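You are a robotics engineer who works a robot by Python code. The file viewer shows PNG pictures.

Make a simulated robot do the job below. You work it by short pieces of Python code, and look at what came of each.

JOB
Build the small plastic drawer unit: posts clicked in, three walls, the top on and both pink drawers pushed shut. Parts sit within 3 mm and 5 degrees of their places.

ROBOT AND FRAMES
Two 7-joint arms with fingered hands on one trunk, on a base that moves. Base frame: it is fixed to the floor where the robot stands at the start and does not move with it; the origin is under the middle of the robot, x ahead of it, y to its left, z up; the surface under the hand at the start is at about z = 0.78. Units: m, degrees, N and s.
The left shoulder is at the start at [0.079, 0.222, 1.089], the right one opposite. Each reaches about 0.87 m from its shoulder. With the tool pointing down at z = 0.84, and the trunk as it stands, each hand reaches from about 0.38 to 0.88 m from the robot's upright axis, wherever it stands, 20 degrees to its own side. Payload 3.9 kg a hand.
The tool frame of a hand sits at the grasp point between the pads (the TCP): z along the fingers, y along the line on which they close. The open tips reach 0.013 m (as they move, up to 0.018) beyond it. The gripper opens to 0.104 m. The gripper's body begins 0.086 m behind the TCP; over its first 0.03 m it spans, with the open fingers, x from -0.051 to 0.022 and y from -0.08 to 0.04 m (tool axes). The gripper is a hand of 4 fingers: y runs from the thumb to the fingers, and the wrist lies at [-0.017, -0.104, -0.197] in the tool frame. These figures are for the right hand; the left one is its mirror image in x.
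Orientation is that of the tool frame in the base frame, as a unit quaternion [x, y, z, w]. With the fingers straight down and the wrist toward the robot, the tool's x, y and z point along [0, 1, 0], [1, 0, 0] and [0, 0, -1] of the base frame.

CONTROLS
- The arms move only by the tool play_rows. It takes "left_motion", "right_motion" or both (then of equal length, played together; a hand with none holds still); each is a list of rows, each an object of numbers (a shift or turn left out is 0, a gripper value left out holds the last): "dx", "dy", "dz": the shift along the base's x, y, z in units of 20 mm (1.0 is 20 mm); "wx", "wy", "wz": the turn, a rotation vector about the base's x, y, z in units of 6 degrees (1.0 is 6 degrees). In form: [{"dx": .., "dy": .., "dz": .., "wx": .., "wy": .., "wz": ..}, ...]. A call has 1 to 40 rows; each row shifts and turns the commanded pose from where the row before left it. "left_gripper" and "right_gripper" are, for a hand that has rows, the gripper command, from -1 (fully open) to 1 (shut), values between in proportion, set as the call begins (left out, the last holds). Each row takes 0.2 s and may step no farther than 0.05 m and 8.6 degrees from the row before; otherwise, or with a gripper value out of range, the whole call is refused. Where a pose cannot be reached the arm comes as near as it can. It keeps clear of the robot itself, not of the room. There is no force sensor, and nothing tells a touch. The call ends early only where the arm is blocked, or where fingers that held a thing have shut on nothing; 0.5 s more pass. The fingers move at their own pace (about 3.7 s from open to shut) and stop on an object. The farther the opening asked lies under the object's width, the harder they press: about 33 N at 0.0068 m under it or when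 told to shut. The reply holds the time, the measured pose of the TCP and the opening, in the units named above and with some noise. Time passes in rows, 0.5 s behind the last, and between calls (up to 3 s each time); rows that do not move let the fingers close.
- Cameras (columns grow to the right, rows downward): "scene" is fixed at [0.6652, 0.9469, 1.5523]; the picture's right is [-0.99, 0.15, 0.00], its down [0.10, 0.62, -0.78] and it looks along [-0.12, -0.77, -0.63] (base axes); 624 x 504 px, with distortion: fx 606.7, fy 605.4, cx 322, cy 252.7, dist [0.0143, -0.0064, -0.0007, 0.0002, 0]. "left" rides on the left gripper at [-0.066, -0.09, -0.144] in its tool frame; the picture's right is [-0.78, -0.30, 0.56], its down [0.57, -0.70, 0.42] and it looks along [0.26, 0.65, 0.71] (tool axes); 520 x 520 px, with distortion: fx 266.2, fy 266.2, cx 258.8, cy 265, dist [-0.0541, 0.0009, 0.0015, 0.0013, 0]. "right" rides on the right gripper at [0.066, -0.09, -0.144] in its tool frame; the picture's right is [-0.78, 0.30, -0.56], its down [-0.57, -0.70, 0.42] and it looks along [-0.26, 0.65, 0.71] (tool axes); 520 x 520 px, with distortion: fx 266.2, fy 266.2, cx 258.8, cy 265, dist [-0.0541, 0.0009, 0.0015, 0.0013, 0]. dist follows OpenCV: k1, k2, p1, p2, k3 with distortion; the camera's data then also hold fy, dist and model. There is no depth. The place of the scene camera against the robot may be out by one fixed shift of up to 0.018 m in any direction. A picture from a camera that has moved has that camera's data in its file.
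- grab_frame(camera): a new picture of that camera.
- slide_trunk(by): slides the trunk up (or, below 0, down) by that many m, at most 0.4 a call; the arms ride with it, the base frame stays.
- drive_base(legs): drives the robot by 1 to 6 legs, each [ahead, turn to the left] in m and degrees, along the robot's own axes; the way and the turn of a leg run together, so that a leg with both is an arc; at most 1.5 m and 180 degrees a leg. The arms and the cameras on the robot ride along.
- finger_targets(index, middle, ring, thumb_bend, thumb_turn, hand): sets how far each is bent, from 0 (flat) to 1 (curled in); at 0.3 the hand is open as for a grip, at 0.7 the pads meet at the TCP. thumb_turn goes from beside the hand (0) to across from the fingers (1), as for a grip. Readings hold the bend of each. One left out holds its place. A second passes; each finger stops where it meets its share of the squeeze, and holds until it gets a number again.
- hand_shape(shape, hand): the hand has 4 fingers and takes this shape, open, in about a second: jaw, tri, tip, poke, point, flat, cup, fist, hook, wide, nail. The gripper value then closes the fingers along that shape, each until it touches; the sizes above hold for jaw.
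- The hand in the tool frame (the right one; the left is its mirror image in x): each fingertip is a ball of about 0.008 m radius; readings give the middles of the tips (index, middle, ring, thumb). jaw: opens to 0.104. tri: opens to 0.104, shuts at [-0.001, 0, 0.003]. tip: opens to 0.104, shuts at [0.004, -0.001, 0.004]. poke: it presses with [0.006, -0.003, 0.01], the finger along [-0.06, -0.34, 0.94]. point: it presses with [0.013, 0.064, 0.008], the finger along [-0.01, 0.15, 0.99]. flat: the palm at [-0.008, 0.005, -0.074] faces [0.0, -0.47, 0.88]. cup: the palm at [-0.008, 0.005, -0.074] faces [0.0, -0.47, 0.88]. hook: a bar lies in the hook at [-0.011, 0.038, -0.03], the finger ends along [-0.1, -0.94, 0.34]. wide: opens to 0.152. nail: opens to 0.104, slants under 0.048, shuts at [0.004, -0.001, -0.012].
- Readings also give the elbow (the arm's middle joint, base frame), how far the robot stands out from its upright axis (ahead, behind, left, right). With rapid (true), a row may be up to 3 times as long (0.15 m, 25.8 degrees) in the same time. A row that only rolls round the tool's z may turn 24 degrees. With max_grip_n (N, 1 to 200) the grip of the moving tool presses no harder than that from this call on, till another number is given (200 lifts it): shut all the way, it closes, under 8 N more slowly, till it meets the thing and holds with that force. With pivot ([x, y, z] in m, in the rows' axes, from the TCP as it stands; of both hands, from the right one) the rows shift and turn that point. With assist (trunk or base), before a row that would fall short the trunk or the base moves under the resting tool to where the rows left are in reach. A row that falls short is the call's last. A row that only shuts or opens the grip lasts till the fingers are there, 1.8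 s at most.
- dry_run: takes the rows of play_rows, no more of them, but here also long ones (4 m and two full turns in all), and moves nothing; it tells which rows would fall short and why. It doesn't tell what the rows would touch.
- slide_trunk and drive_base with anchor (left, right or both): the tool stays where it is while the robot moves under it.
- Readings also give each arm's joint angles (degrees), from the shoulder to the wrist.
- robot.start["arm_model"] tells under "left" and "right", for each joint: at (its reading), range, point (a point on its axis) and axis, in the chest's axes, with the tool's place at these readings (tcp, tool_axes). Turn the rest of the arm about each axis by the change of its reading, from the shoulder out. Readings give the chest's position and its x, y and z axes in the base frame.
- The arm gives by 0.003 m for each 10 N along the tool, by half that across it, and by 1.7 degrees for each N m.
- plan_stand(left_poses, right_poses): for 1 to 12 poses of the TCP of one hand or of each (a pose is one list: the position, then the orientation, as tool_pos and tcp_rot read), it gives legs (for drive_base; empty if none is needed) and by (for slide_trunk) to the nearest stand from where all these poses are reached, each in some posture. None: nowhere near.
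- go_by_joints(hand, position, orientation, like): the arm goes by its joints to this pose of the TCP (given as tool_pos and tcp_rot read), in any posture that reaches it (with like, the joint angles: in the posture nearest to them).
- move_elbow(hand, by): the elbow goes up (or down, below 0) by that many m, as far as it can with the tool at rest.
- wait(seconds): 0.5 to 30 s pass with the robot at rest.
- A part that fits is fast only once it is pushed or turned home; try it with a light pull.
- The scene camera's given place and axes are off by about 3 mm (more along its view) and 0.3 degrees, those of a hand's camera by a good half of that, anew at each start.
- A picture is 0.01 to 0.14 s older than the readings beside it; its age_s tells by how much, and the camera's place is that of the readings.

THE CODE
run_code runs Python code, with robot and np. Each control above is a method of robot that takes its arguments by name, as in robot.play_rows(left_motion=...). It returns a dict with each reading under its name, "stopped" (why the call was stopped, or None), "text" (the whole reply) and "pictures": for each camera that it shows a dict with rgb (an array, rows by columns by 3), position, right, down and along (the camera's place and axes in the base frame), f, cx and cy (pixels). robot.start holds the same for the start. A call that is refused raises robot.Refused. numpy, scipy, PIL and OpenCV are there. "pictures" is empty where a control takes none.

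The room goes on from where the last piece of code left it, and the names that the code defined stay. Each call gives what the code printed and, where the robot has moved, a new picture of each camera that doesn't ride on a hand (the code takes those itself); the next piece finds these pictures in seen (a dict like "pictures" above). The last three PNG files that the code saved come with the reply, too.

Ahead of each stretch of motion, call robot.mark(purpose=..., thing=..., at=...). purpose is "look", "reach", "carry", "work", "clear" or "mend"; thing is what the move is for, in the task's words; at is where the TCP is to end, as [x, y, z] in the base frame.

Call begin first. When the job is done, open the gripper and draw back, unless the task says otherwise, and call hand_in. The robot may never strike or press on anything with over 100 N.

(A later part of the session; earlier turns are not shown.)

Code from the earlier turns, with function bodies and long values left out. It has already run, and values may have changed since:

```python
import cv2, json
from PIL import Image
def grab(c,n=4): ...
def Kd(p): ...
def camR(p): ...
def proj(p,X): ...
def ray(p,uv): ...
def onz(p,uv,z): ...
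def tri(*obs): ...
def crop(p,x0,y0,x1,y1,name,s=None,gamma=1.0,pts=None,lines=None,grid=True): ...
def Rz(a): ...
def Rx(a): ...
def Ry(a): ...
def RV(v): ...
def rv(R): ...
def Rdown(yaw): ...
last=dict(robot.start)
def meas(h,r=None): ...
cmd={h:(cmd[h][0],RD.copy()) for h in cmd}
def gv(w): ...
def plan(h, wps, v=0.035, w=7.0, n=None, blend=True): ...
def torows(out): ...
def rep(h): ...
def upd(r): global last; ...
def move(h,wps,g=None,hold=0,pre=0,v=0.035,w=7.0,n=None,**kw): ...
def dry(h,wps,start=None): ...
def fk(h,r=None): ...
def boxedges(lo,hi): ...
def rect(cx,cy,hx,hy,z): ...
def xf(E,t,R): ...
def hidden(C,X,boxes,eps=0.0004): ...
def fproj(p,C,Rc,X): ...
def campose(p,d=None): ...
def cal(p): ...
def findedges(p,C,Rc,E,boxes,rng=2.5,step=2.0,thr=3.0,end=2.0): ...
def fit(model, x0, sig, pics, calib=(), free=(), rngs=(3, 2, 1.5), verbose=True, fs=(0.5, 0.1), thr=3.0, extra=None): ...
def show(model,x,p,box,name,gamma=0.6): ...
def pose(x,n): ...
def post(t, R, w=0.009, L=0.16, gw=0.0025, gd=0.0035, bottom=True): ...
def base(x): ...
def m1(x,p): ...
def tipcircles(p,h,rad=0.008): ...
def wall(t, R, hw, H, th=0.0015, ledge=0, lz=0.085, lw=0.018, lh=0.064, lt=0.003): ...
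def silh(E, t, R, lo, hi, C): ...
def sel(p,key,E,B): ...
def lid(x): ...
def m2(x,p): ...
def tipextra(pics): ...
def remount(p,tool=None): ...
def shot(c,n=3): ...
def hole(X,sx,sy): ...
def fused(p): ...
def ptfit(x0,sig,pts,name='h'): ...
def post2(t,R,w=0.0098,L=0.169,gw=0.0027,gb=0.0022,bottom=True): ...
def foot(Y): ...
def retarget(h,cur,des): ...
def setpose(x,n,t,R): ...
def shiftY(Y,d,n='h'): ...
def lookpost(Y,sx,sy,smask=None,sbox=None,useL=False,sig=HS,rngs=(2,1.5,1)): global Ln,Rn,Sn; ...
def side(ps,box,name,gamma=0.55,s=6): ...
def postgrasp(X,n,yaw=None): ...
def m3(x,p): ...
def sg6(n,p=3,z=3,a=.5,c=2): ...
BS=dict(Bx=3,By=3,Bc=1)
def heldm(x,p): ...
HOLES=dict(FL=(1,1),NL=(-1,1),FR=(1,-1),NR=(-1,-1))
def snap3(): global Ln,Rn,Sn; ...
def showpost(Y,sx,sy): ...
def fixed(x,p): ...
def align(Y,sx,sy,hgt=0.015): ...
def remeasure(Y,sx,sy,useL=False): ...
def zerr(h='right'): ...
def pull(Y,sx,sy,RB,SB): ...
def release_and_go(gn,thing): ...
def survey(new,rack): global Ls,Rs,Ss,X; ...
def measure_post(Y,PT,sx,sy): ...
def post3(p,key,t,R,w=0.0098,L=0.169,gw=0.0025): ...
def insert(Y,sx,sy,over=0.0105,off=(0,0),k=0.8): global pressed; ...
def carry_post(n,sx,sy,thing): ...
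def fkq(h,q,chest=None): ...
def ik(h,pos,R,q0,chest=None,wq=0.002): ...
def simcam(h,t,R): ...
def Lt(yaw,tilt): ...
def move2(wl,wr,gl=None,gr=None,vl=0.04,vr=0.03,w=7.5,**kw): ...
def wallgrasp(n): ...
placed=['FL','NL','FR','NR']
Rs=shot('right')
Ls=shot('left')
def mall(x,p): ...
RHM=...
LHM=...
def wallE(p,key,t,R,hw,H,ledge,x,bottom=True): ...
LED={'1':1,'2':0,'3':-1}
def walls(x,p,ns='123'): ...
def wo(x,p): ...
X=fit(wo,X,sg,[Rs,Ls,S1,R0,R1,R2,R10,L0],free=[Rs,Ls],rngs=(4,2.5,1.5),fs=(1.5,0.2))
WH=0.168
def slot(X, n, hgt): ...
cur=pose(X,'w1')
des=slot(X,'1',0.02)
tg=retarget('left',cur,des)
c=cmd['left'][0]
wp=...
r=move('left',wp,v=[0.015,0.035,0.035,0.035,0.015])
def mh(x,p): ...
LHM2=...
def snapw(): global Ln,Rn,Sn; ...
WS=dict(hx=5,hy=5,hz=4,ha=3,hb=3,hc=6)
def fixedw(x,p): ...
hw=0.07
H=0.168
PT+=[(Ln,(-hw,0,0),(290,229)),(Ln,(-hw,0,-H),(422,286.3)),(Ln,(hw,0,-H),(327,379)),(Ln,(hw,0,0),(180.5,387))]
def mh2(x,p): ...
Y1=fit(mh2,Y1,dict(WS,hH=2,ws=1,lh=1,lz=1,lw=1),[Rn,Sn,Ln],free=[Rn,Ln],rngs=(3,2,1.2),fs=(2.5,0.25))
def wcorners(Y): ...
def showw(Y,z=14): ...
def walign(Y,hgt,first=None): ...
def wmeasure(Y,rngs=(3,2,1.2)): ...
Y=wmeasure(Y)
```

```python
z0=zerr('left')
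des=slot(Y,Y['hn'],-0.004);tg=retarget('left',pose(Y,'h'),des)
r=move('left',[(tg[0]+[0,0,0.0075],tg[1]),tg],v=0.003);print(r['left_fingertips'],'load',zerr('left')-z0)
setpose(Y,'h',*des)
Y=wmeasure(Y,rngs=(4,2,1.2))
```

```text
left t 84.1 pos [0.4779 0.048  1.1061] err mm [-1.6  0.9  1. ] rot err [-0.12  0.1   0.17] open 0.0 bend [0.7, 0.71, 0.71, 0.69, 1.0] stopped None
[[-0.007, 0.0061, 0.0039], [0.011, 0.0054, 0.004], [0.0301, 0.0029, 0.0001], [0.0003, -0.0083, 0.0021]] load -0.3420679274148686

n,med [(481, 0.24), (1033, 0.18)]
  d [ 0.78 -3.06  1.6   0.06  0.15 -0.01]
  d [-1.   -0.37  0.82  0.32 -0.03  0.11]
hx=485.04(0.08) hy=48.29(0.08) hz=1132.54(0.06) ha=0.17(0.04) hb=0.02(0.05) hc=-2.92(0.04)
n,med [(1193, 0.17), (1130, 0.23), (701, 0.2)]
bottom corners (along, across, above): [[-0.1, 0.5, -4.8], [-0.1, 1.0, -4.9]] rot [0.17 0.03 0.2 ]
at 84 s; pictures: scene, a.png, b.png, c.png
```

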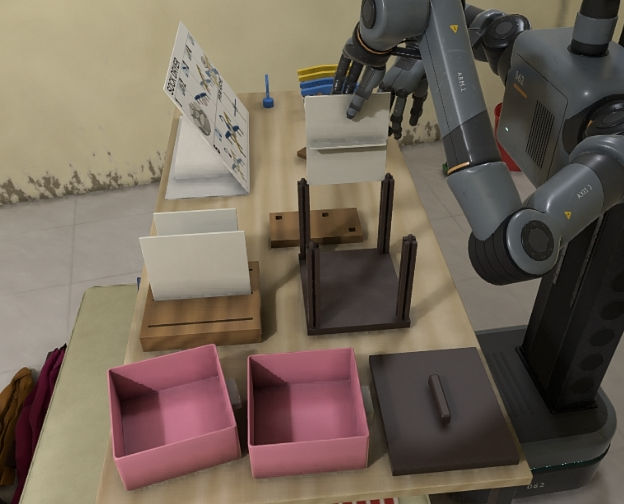

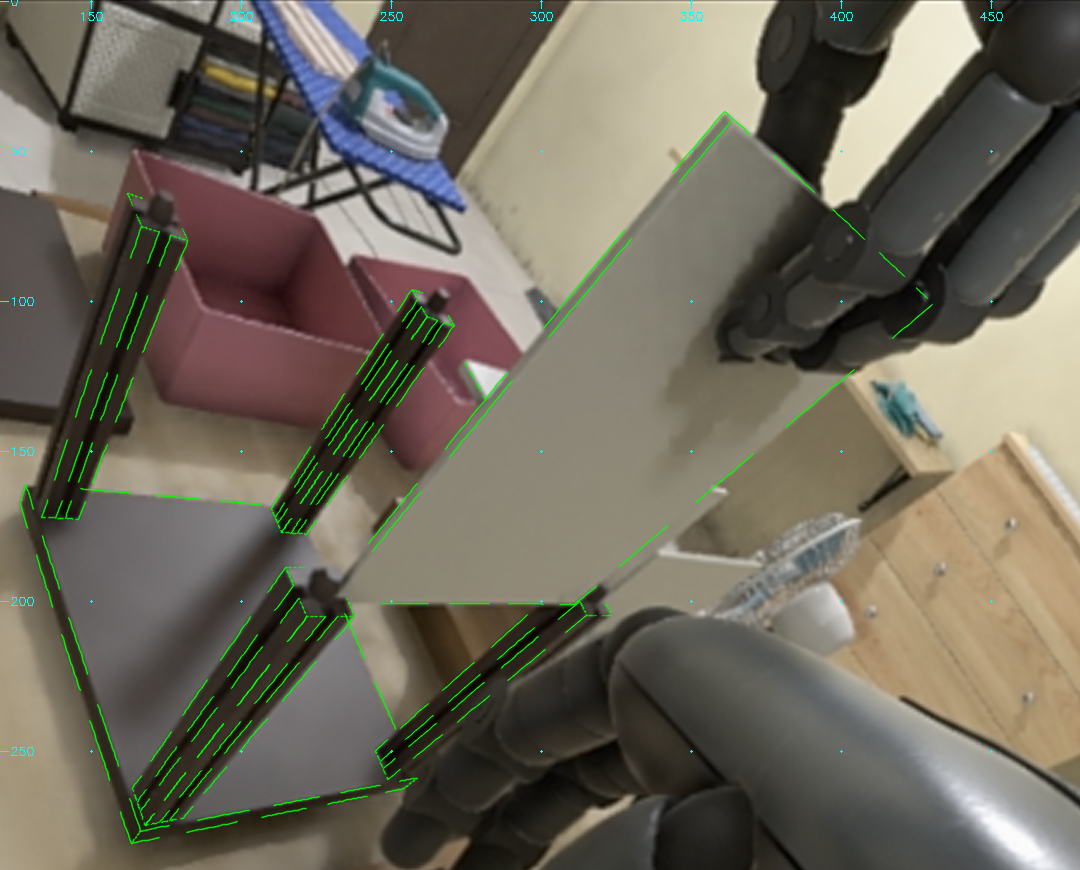

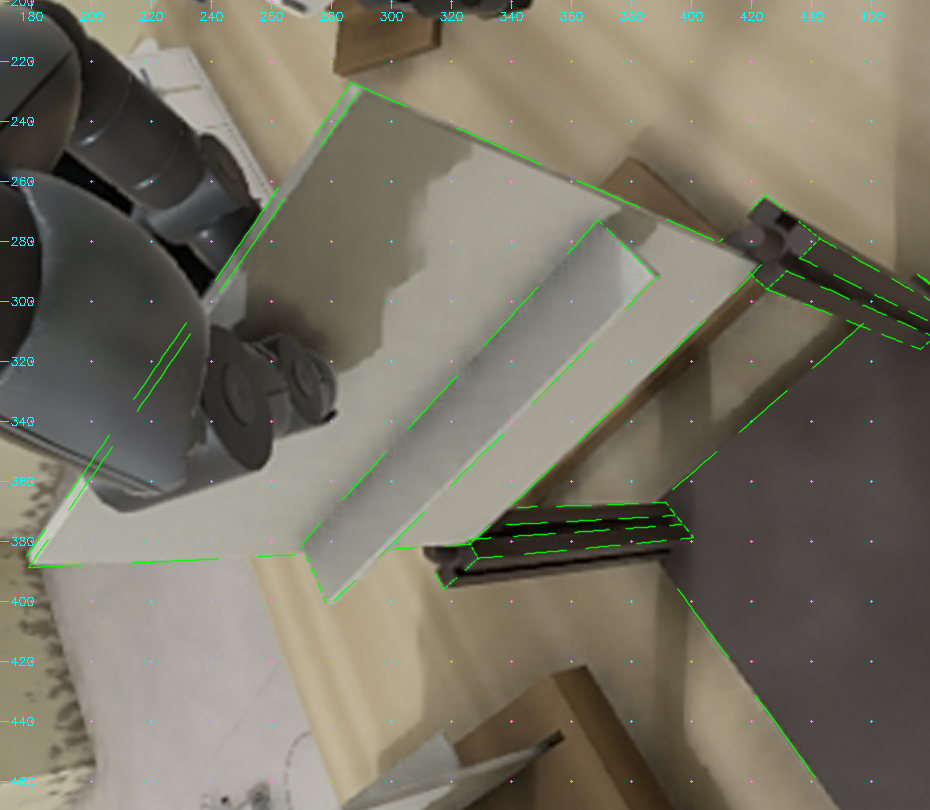

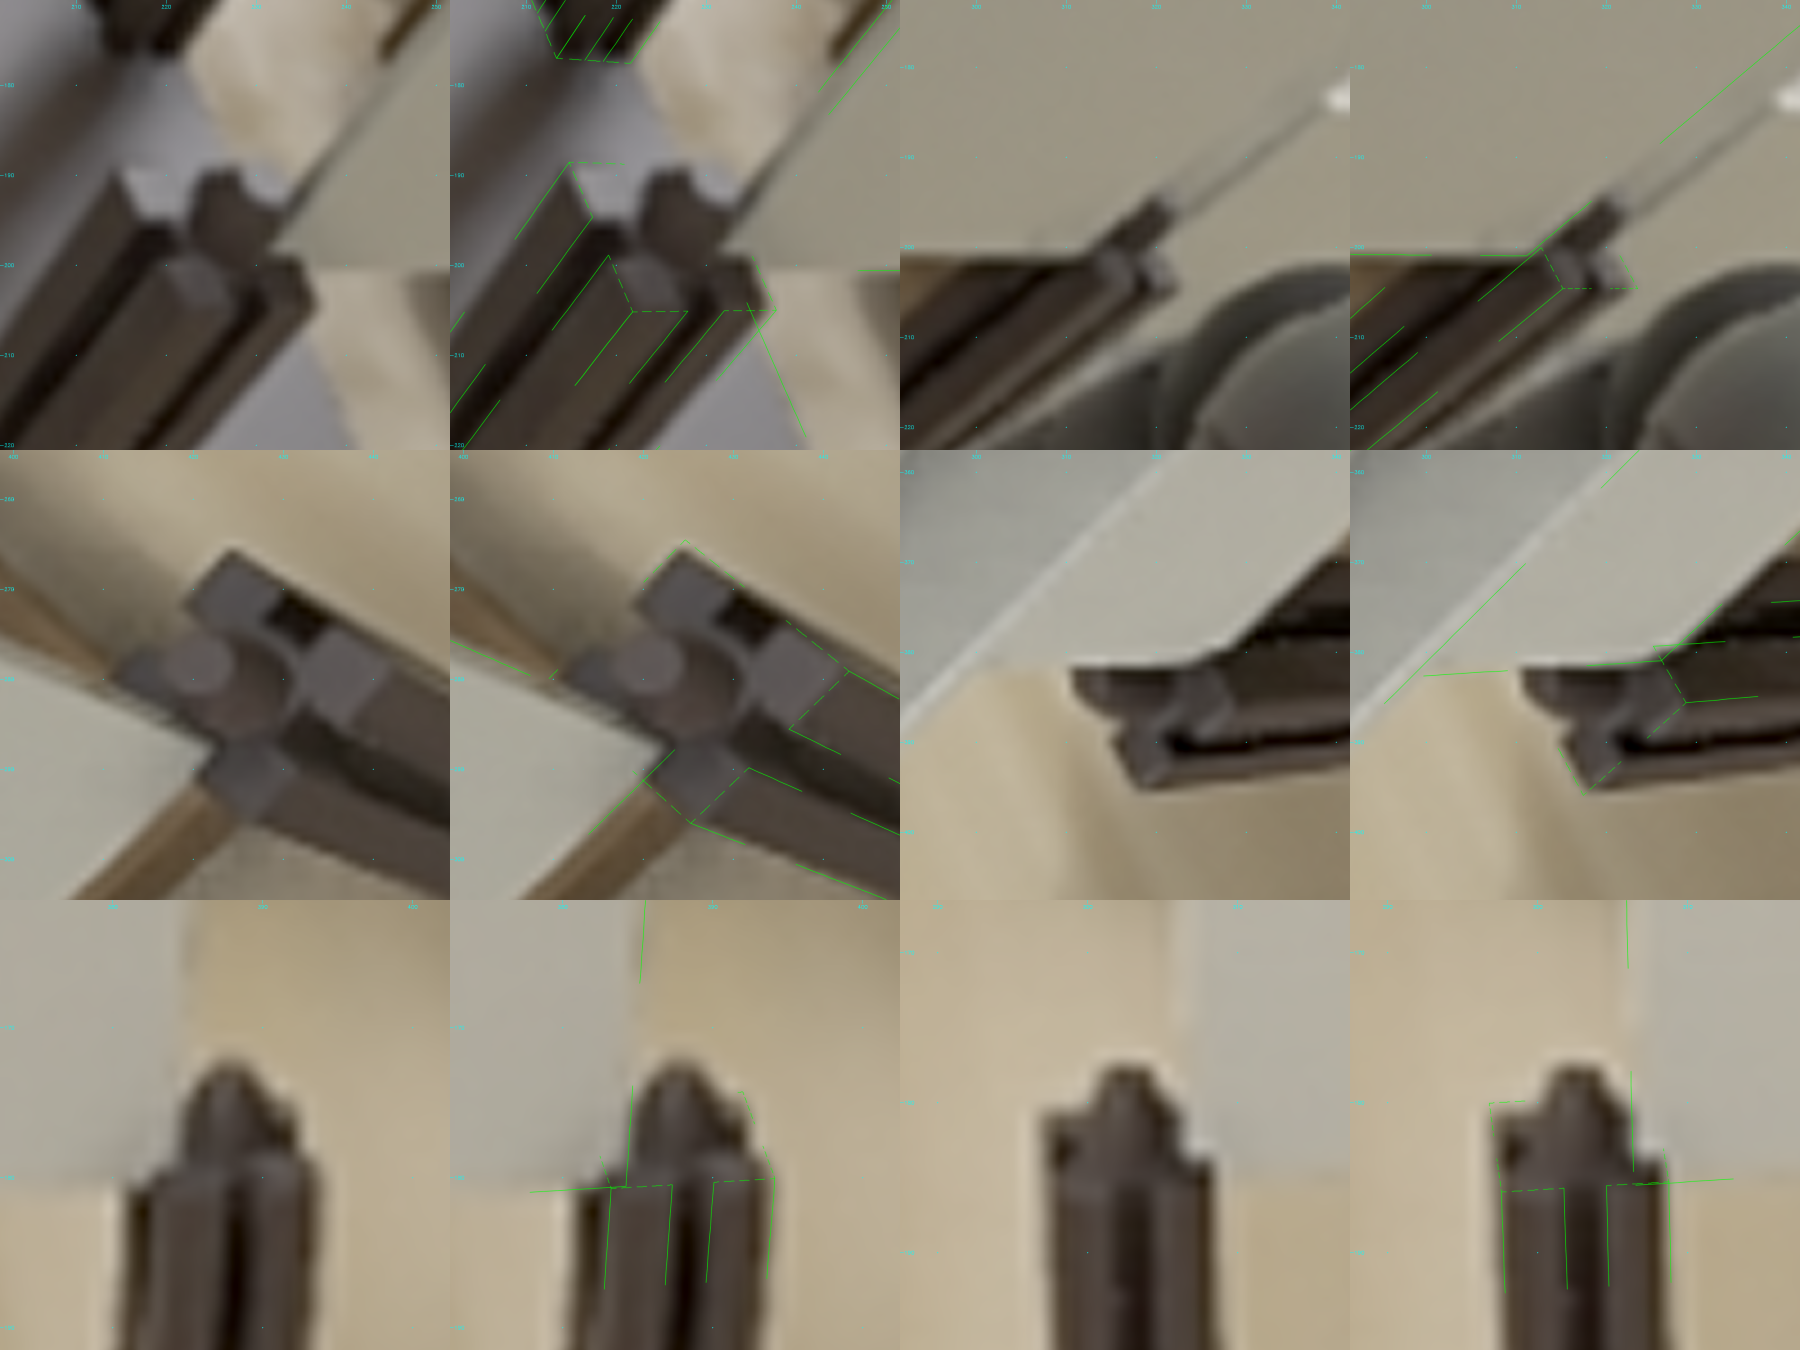

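```python
def slide_wall(Y,thing):
    z0=zerr('left');c=cmd['left'][0].copy();rem=(Y['hz']-Y['hH']-Y['Bz'])/1000
    robot.mark(purpose='work',thing=thing,at=list(c-[0,0,rem]))
    r=move('left',[(c-[0,0,0.03],None)],v=0.012);print('load',zerr('left')-z0,r['left_elbow'])
    if zerr('left')-z0>2.5: return False
    r=move('left',[(c-[0,0,rem-0.01],None),(c-[0,0,rem+0.003],None)],v=[0.022,0.008]);print('load',zerr('left')-z0,r['left_elbow'],r['left_fingertips'])
    Y['hz']-=rem*1000;return True
ok=slide_wall(Y,'first side wall')
if ok: Y=wmeasure(Y,rngs=(4,2,1.2))
```

```text
left t 85.1 pos [0.4794 0.0465 1.0779] err mm [-0.1 -0.6  2.8] rot err [-0.23  0.11  0.15] open 0.0 bend [0.7, 0.71, 0.71, 0.69, 1.0] stopped None
load 0.3492441275847469 [0.3167, 0.3875, 1.0341]
left t 87.4 pos [0.4785 0.0488 0.9414] err mm [-1.   1.7  4.4] rot err [-0.24 -0.01  0.15] open 0.0 bend [0.71, 0.71, 0.71, 0.69, 1.0] stopped None
load 2.2783969311777064 [0.2684, 0.4133, 0.9699] [[-0.0067, 0.0063, 0.0036], [0.011, 0.0054, 0.004], [0.03, 0.0035, 0.0004], [0.0003, -0.0083, 0.0021]]

n,med [(402, 0.28), (897, 0.17)]
  d [-0.3  -2.83  1.04  0.07  0.24 -0.02]
  d [-0.5  -1.2   1.87  0.39  0.08  0.14]
hx=485.50(0.19) hy=48.49(0.13) hz=967.84(0.11) ha=-0.26(0.05) hb=0.01(0.12) hc=-3.30(0.10)
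n,med [(968, 0.17), (1022, 0.25), (546, 0.23)]
bottom corners (along, across, above): [[0.5, -0.1, -169.6], [0.5, -0.5, -169.6]] rot [-0.26 -0.   -0.18]
at 87 s; pictures: scene, a.png, b.png, c.png
```

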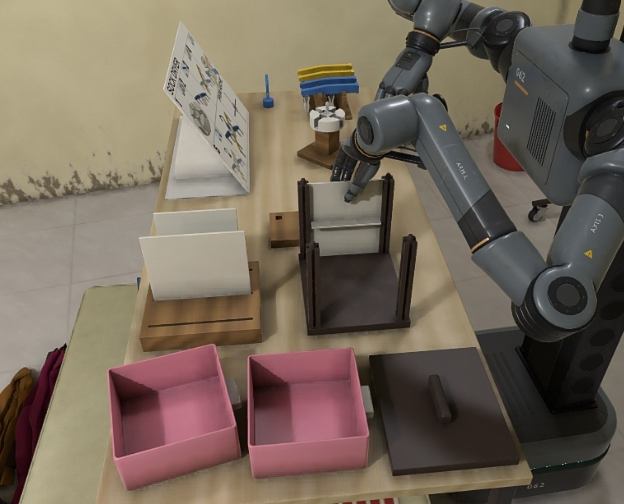

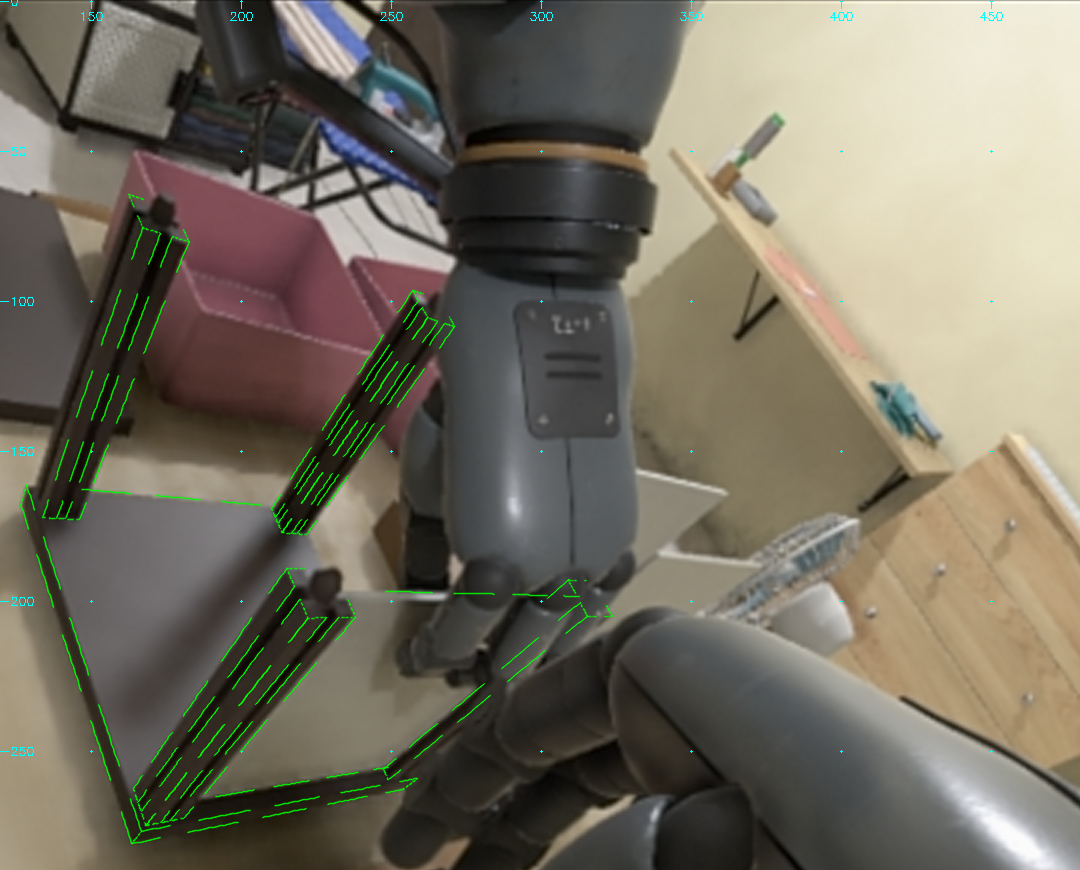

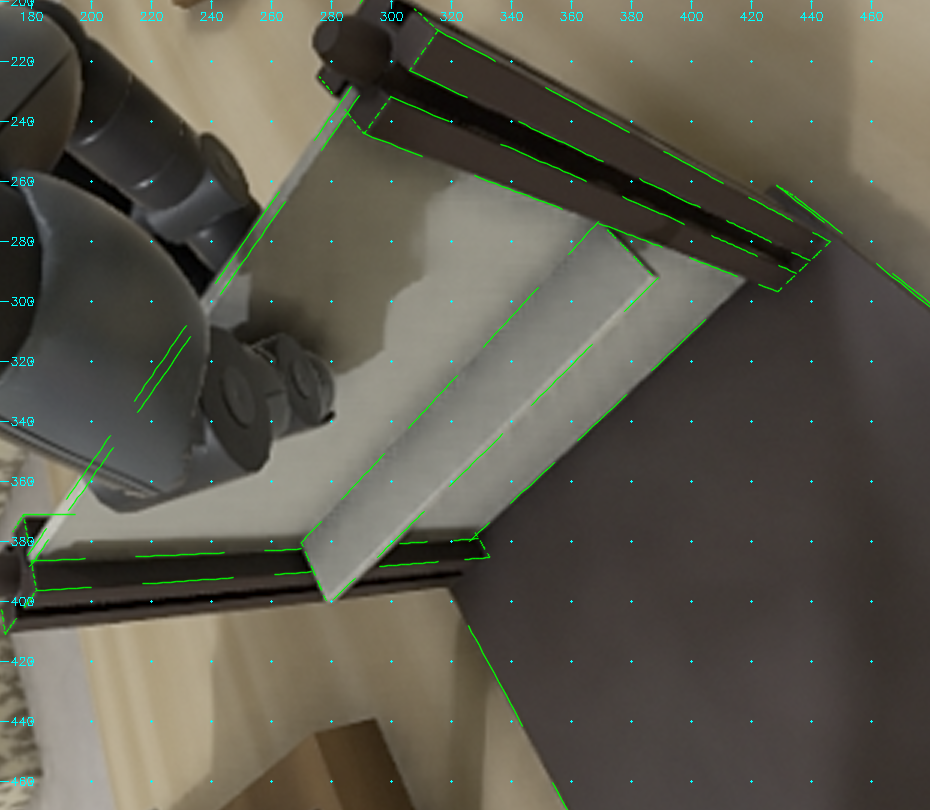

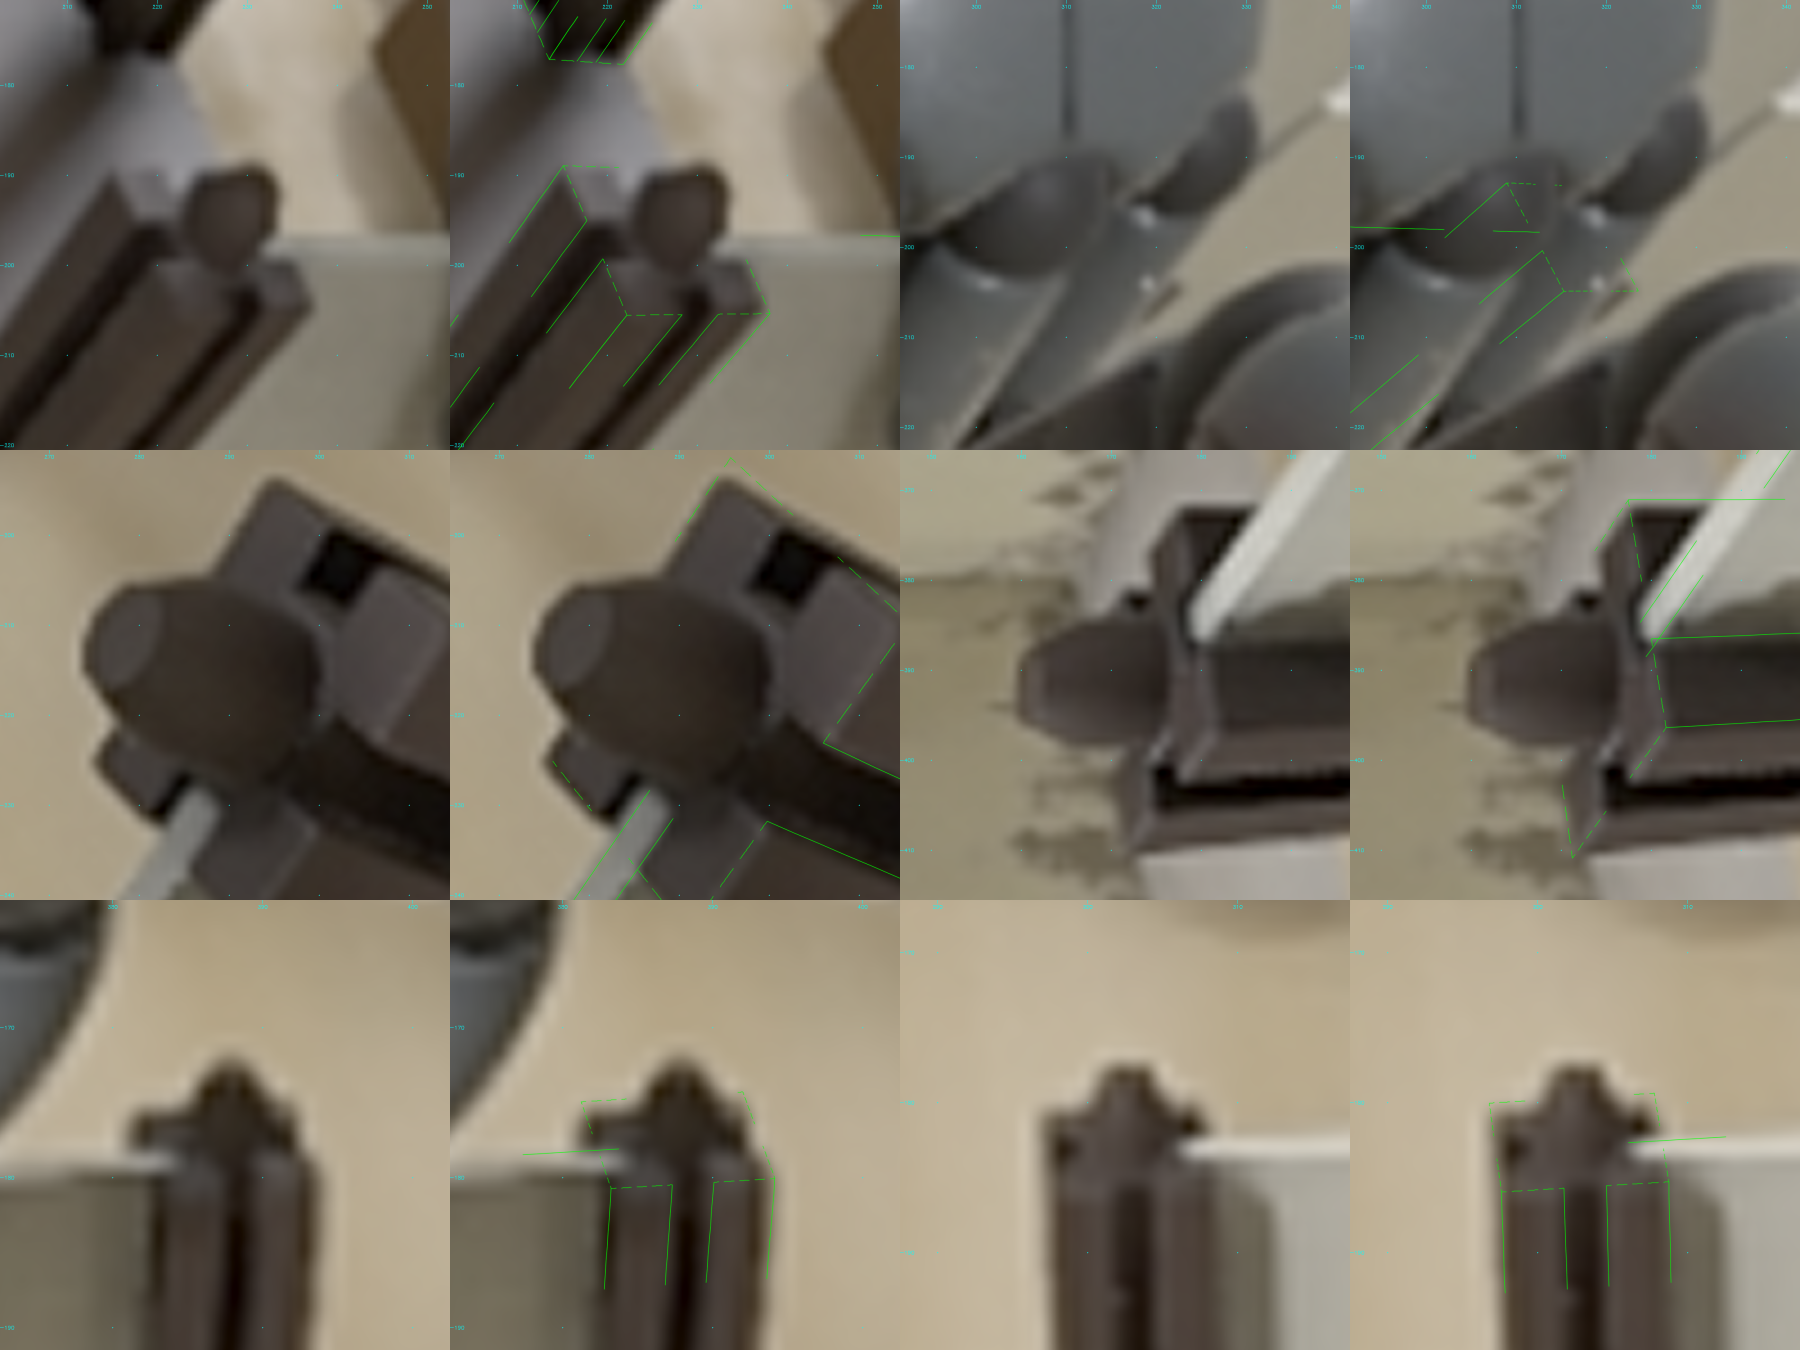

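```python
def wallgrasp(n,tilt=20,pre=-5):
    t,R=pose(X,'w'+n);return t+R@np.array([-0.005,-0.001,-0.027]),Lt(X[f'w{n}c']-90+pre,tilt)
gw=wallgrasp('2',18)
c,Rc_=cmd['left']
wp=[(c+[-0.005,0,0.06],Rc_),(c+[0.02,0.01,0.078],Rc_),(gw[0]+[-0.045,-0.01,0.085],gw[1]),(gw[0]+[-0.01,0,0.055],gw[1]),gw]
sv=cmd['left'];cmd['left']=gw
t,R=pose(X,'w2');tg=retarget('left',(t,Rz(X['w2c']+2.3)),slot(X,'2',0.02));cmd['left']=sv
print(dry('left',wp+[(gw[0]+[0,0,0.045],gw[1]),([0.705,0.14,1.11],gw[1]),([0.675,0.14,1.148],gw[1]),(tg[0]+[0.012,0,0.015],tg[1]),tg,(tg[0]-[0,0,0.1],tg[1]),(tg[0]-[0,0,0.195],tg[1])]))
```

```text
every row is in reach
left fingertips at the last pose, as now bent (base frame): [[0.571, 0.125, 0.931], [0.573, 0.142, 0.935], [0.575, 0.159, 0.945], [0.558, 0.133, 0.934]]
at 87 s; pictures: scene
```

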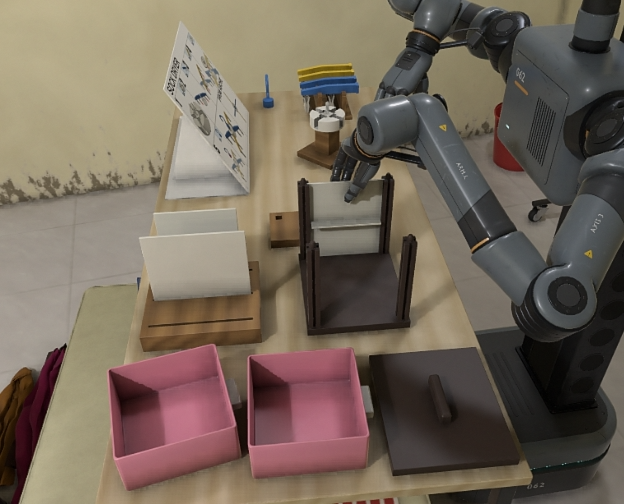

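```python
def armclear(h='left'):
    P=fkq(h,last[h+'_joint angles'])[2];pts=np.concatenate([np.linspace(P[i],P[i+1],15) for i in (2,3,4)])
    return {n:round(float(np.min(np.linalg.norm(pts-(hole(X,*HOLES[n])+[0,0,0.18]),axis=1))),3) for n in HOLES}
robot.mark(purpose='clear',thing='first side wall',at=list(wp[0][0]))
r=move('left',[(c+[0,0,0.002],None)],n=1,g=gv(0.034),hold=2)
robot.mark(purpose='reach',thing='back wall',at=list(gw[0]))
assert r['left_opening']>0.02
r=move('left',wp[:-1],v=[0.02,0.03,0.04,0.02]);print(r['left_elbow'],armclear())
if min(armclear().values())>0.095:
    r=move('left',wp[-1:],v=0.015);print(r['left_elbow'],armclear())
snapw();Ln['d']=Ls['d'].copy()
for p in (Rn,Sn,Ln):p['walls']='23'
Ln['mask']=LHM
Z=fit(mall,X,BS,[Rn,Ln],free=[Ln,Rn],rngs=(4,2,1.2),fs=(2.5,0.25))
show(mall,Z,Ln,(170,150,480,470),'b',0.8);show(mall,Z,Rn,(120,0,480,290),'a',0.8)
```

```text
left t 88.5 pos [0.4791 0.0466 0.9407] err mm [-0.4 -0.5  1.7] rot err [-0.23  0.11  0.15] open 0.0244 bend [0.62, 0.62, 0.63, 0.6, 1.0] stopped None
left t 91.9 pos [0.7416 0.1435 0.9845] err mm [-1.5  0.2  2.8] rot err [ 0.28  0.09 -0.03] open 0.0355 bend [0.57, 0.57, 0.57, 0.56, 1.0] stopped None
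[0.3713, 0.2868, 1.0886] {'FL': 0.162, 'NL': 0.128, 'FR': 0.273, 'NR': 0.259}
left t 93.6 pos [0.7529 0.1435 0.9282] err mm [-0.2  0.2  1.5] rot err [ 0.28  0.09 -0.03] open 0.0355 bend [0.57, 0.57, 0.57, 0.56, 1.0] stopped None
[0.3761, 0.2737, 1.0695] {'FL': 0.125, 'NL': 0.106, 'FR': 0.249, 'NR': 0.24}
Bx=489.31(0.23) By=139.15(0.33) Bc=-2.99(0.08)
n,med [(962, 0.19), (322, 0.16)]
  d [ 1.11 -4.03 -0.24  0.13  0.03 -0.11]
  d [-1.27  0.87  1.3   0.22  0.07  0.19]
at 94 s; pictures: scene, b.png, a.png
```

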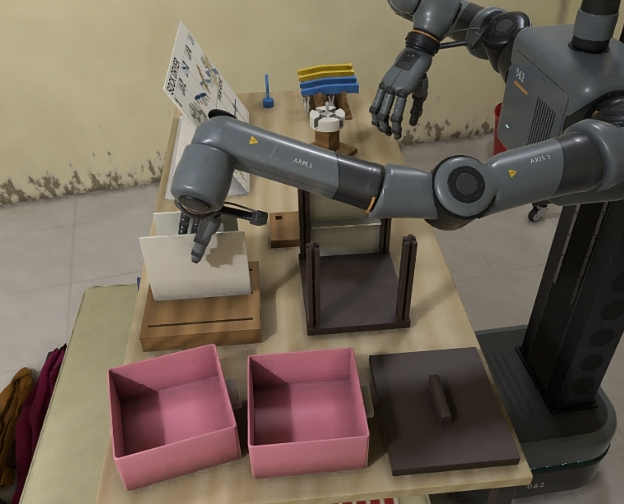

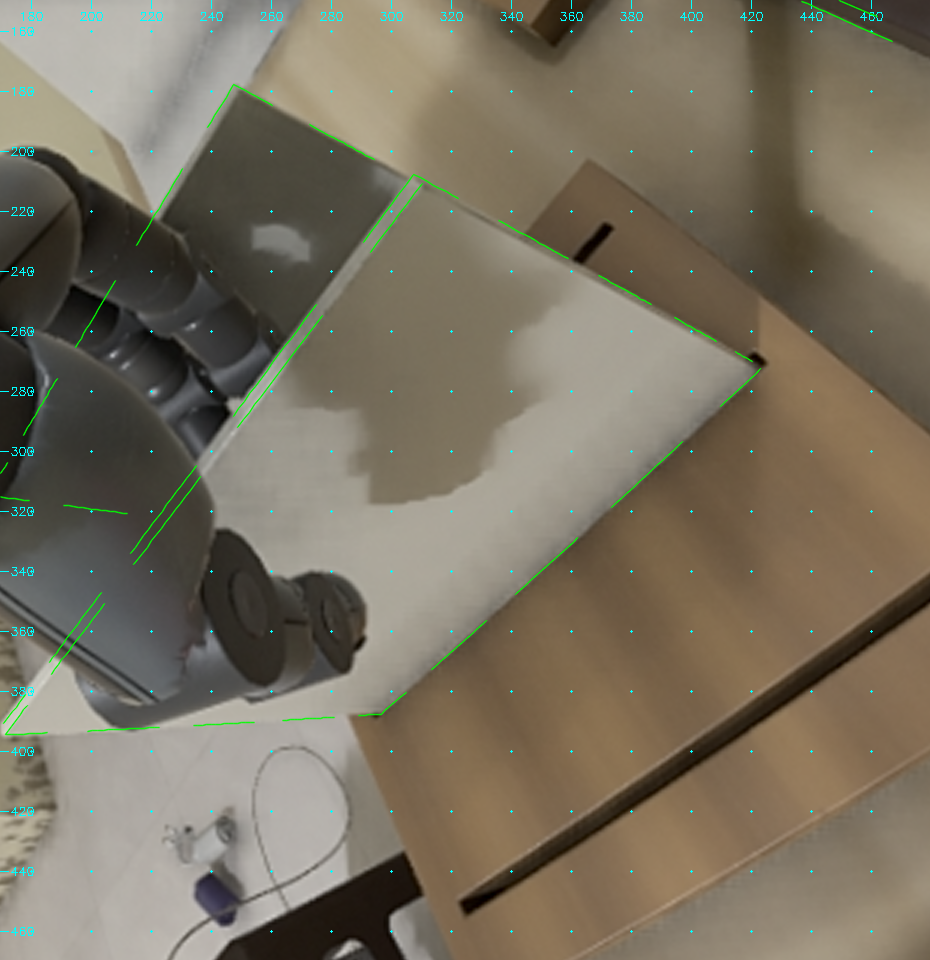

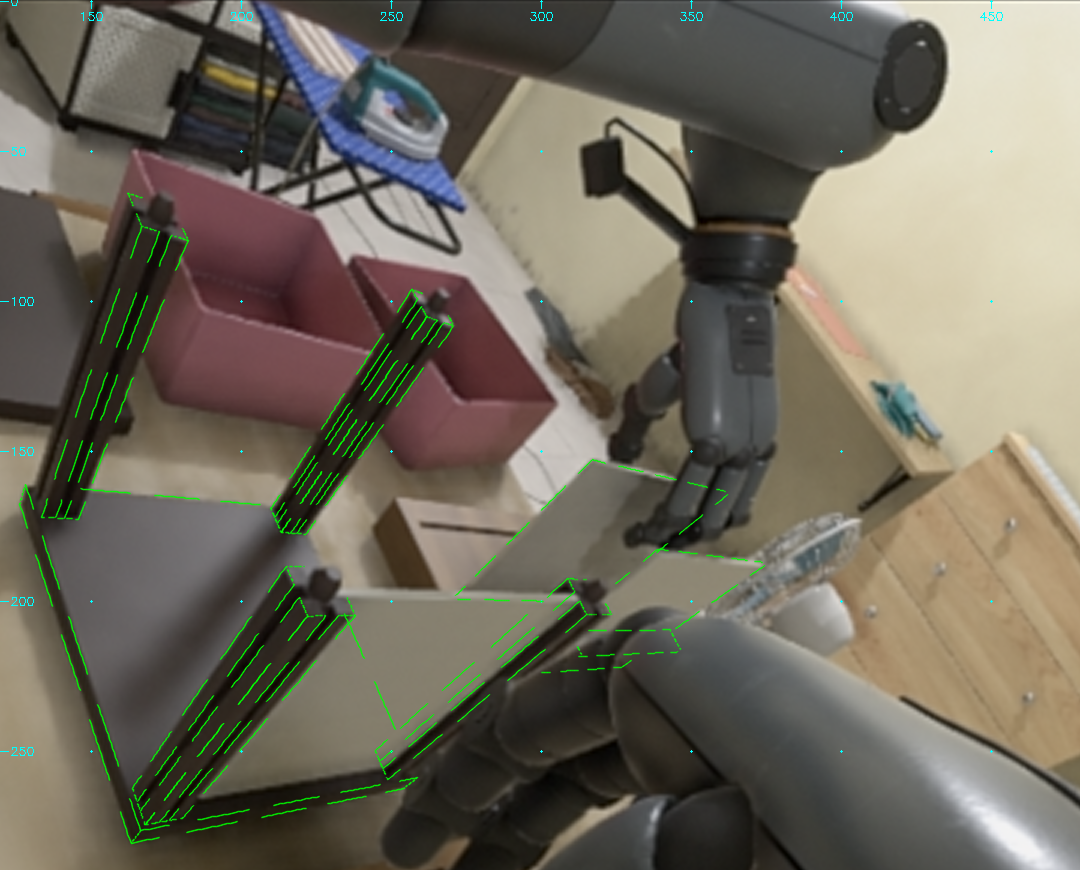

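```python
inwalls=['1']
def heldm(x,p):
    E,B=base(x)
    for n in p['posts']:
        e,b=post3(p,'k'+n,hole(x,*HOLES[n])+[0,0,0.1695],Rz(x['Bc']),w=x['pw']/1000,L=0.1695);E+=e;B+=b
    for n in p.setdefault('inwalls',list(inwalls)):
        e,b=wallE(p,'wi'+n,*slot(x,n,-0.1697),x['wb' if n=='2' else 'ws']/1000,0.1683,LED[n],x);E+=e;B+=b
    return E,B
cmd['left']=(cmd['left'][0]+[-0.0004,0,0.0015],cmd['left'][1])
r=move('left',[],g=1,hold=1);print(r['left_fingertips'])
t,R=pose(X,'w2');des=slot(X,'2',0.02);tg=retarget('left',(t,RV([0.4,-0.7,0])@Rz(X['w2c']+2.3)),des);c,Rc_=cmd['left']
wp=[(c+[0,0,0.045],Rc_),([0.705,0.14,1.11],Rc_),([0.675,0.14,1.148],Rc_),(tg[0]+[0.012,0,0.015],tg[1]),tg]
robot.mark(purpose='carry',thing='back wall',at=list(tg[0]-[0,0,0.19]))
r=move('left',wp,v=[0.015,0.035,0.035,0.035,0.015]);print(r['left_fingertips'],r['left_elbow'],r['left_joint angles'])
Y=dict(X);setpose(Y,'h',*des);Y.update(hH=168.3,hn='2',rack='3')
snapw();Ln['d']=np.array([0.5,-3.5,1,0.1,0.1,0])
show(mh,Y,Rn,(170,0,480,260),'a',0.8);show(mh,Y,Ln,(150,180,480,470),'b',0.8);show(mh,Y,Sn,(250,50,410,270),'c',0.8)
```

```text
left t 95.9 pos [0.7528 0.1432 0.9279] err mm [ 0.1 -0.1 -0.3] rot err [ 0.2   0.1  -0.28] open 0.0003 bend [0.71, 0.71, 0.71, 0.68, 1.0] stopped None
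[[-0.0067, 0.0049, 0.0037], [0.0111, 0.0038, 0.0042], [0.0306, 0.0029, 0.0004], [-0.0004, -0.009, 0.0021]]
left t 101.3 pos [0.5677 0.1306 1.1327] err mm [0.6 0.7 1. ] rot err [ 0.07 -0.08 -0.34] open 0.0003 bend [0.71, 0.71, 0.72, 0.68, 1.0] stopped None
[[-0.0068, 0.0057, 0.0029], [0.0104, 0.0039, 0.004], [0.0304, 0.0002, 0.0009], [-0.0004, -0.009, 0.0021]] [0.3161, 0.3927, 1.1634] [86.2, 60.6, -48.9, 114.6, 67.9, -103.2, 48.6]
at 101 s; pictures: scene, a.png, b.png, c.png
```

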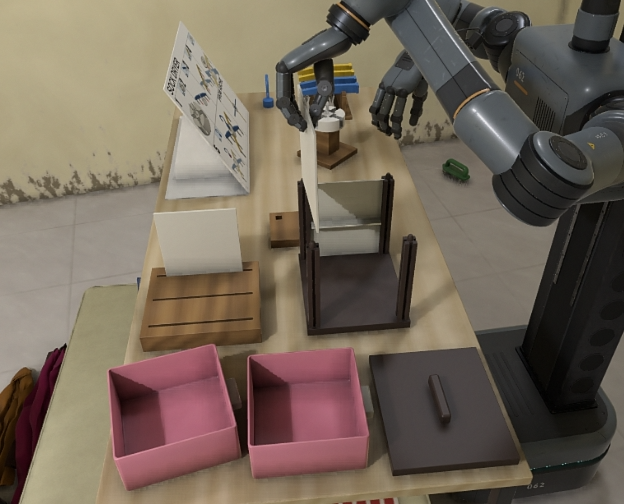

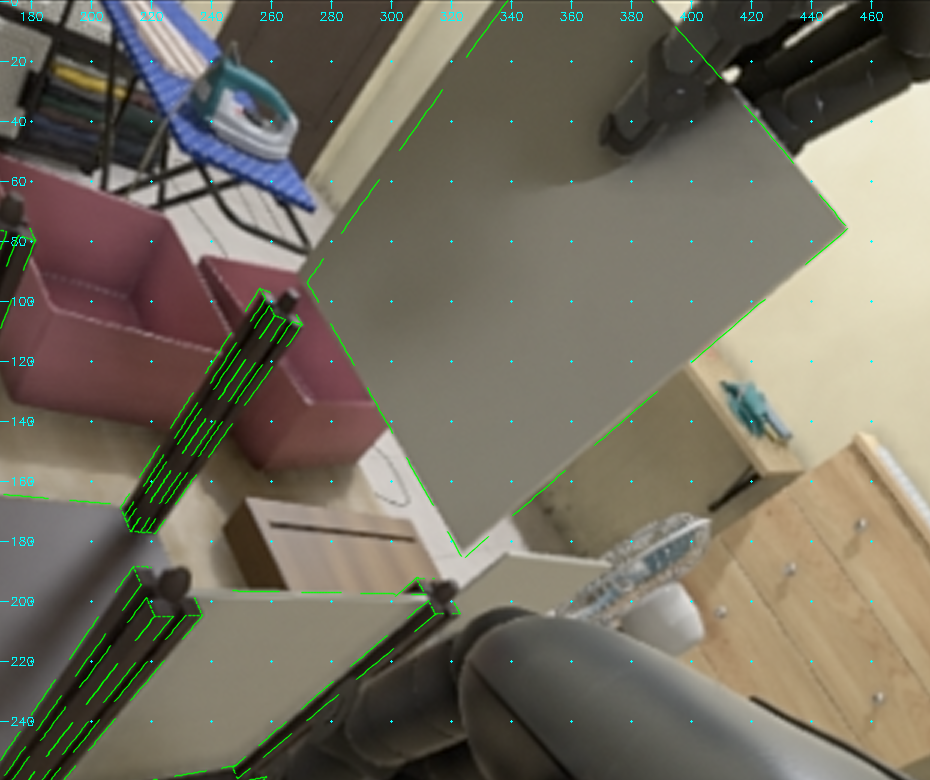

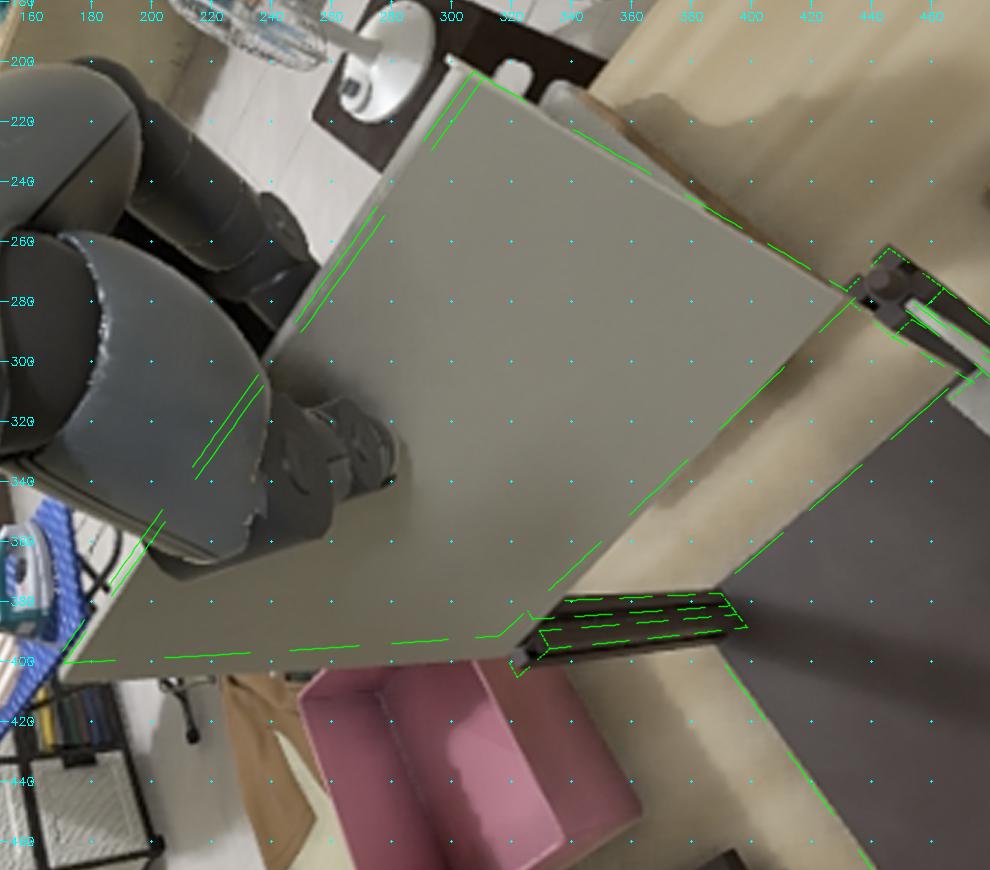

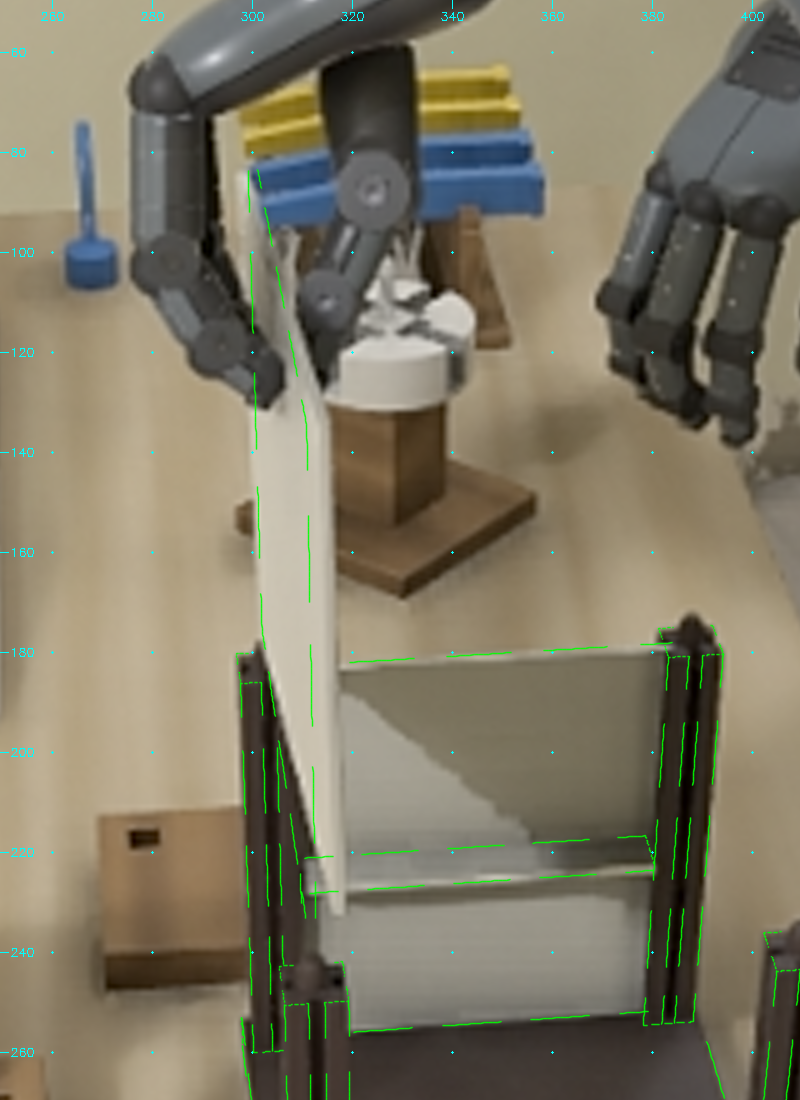

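```python
hw=0.0853;H=0.1683
PT=[(Rn,(-hw,0,-H),(323,185)),(Rn,(hw,0,-H),(267.5,90)),(Rn,(-hw,0,0),(452,76.5)),(Sn,(hw,0,0),(314.3,133)),(Sn,(-hw,0,0),(298,83.5)),(Sn,(hw,0,-H),(317,232.5)),(Ln,(-hw,0,0),(304,203)),(Ln,(-hw,0,-H),(432,279)),(Ln,(hw,0,-H),(320,398)),(Ln,(hw,0,0),(170,406))]
Y1=ptfit(Y,WS,PT)
fit(fixedw,Y1,{},[Ln,Rn],free=[Ln,Rn],rngs=(4,2,1.2),fs=(2.5,0.25))
Y1=ptfit(Y,WS,PT)
Y1=fit(mh2,Y1,dict(WS,wb=.5),[Rn,Sn,Ln],rngs=(3,2,1.2))
o=wcorners(Y1)
assert o[:,2].min()>0.014
Y=walign(Y1,0.005,0.016)
Y=wmeasure(Y)
```

```text
{'hx': np.float64(565.74), 'hy': np.float64(136.39), 'hz': np.float64(1157.51), 'ha': np.float64(0.33), 'hb': np.float64(1.26), 'hc': np.float64(89.98)} [ 0.5 -0.8  0.8  1.1  0.  -0.4 -0.5  0.8 -0.2  0.3  0.7  0.3  0.4 -0.3  0.1 -0.1 -1.6  0.7  0.1  0.2]

n,med [(394, 0.23), (991, 0.15)]
  d [ 2.51 -2.89  0.58  0.2   0.31 -0.24]
  d [-1.5   0.51  3.1  -0.01 -0.2   0.07]
{'hx': np.float64(564.39), 'hy': np.float64(136.26), 'hz': np.float64(1157.0), 'ha': np.float64(0.55), 'hb': np.float64(1.2), 'hc': np.float64(89.82)} [ 0.  -0.6  0.8  1.2 -0.1  0.1  0.3  0.8  0.8  0.7  1.4  0.5 -0.1 -0.4  0.3 -0.3 -1.7  0.3 -0.2 -0.1]
wb=85.45(0.10) hx=565.05(0.10) hy=136.69(0.17) hz=1157.45(0.08) ha=0.60(0.06) hb=0.78(0.04) hc=90.00(0.06)
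n,med [(1112, 0.16), (1049, 0.25), (583, 0.22)]
bottom corners (along, across, above): [[2.6, -0.6, 19.2], [2.4, 8.6, 21.0]] rot [ 0.79 -0.58  3.12]
left t 102.3 pos [0.5694 0.128  1.118 ] err mm [ 0.8 -0.6  1.6] rot err [0.28 0.04 0.12] open 0.0003 bend [0.71, 0.71, 0.72, 0.68, 1.0] stopped None
[[-0.0068, 0.0057, 0.0029], [0.0104, 0.0039, 0.004], [0.0304, 0.0002, 0.0009], [-0.0004, -0.009, 0.0021]]

n,med [(518, 0.24), (987, 0.17)]
  d [ 1.85 -2.1   0.36  0.21  0.32 -0.15]
  d [-1.41  0.62  2.91  0.   -0.21  0.08]
hx=566.28(0.10) hy=135.05(0.08) hz=1142.28(0.08) ha=0.16(0.05) hb=0.09(0.04) hc=87.19(0.05)
n,med [(1113, 0.17), (1027, 0.26), (672, 0.2)]
bottom corners (along, across, above): [[-0.2, 0.1, 4.6], [-0.2, 1.1, 5.1]] rot [ 0.1  -0.16  0.31]
at 102 s; pictures: scene, a.png, b.png, c.png
```

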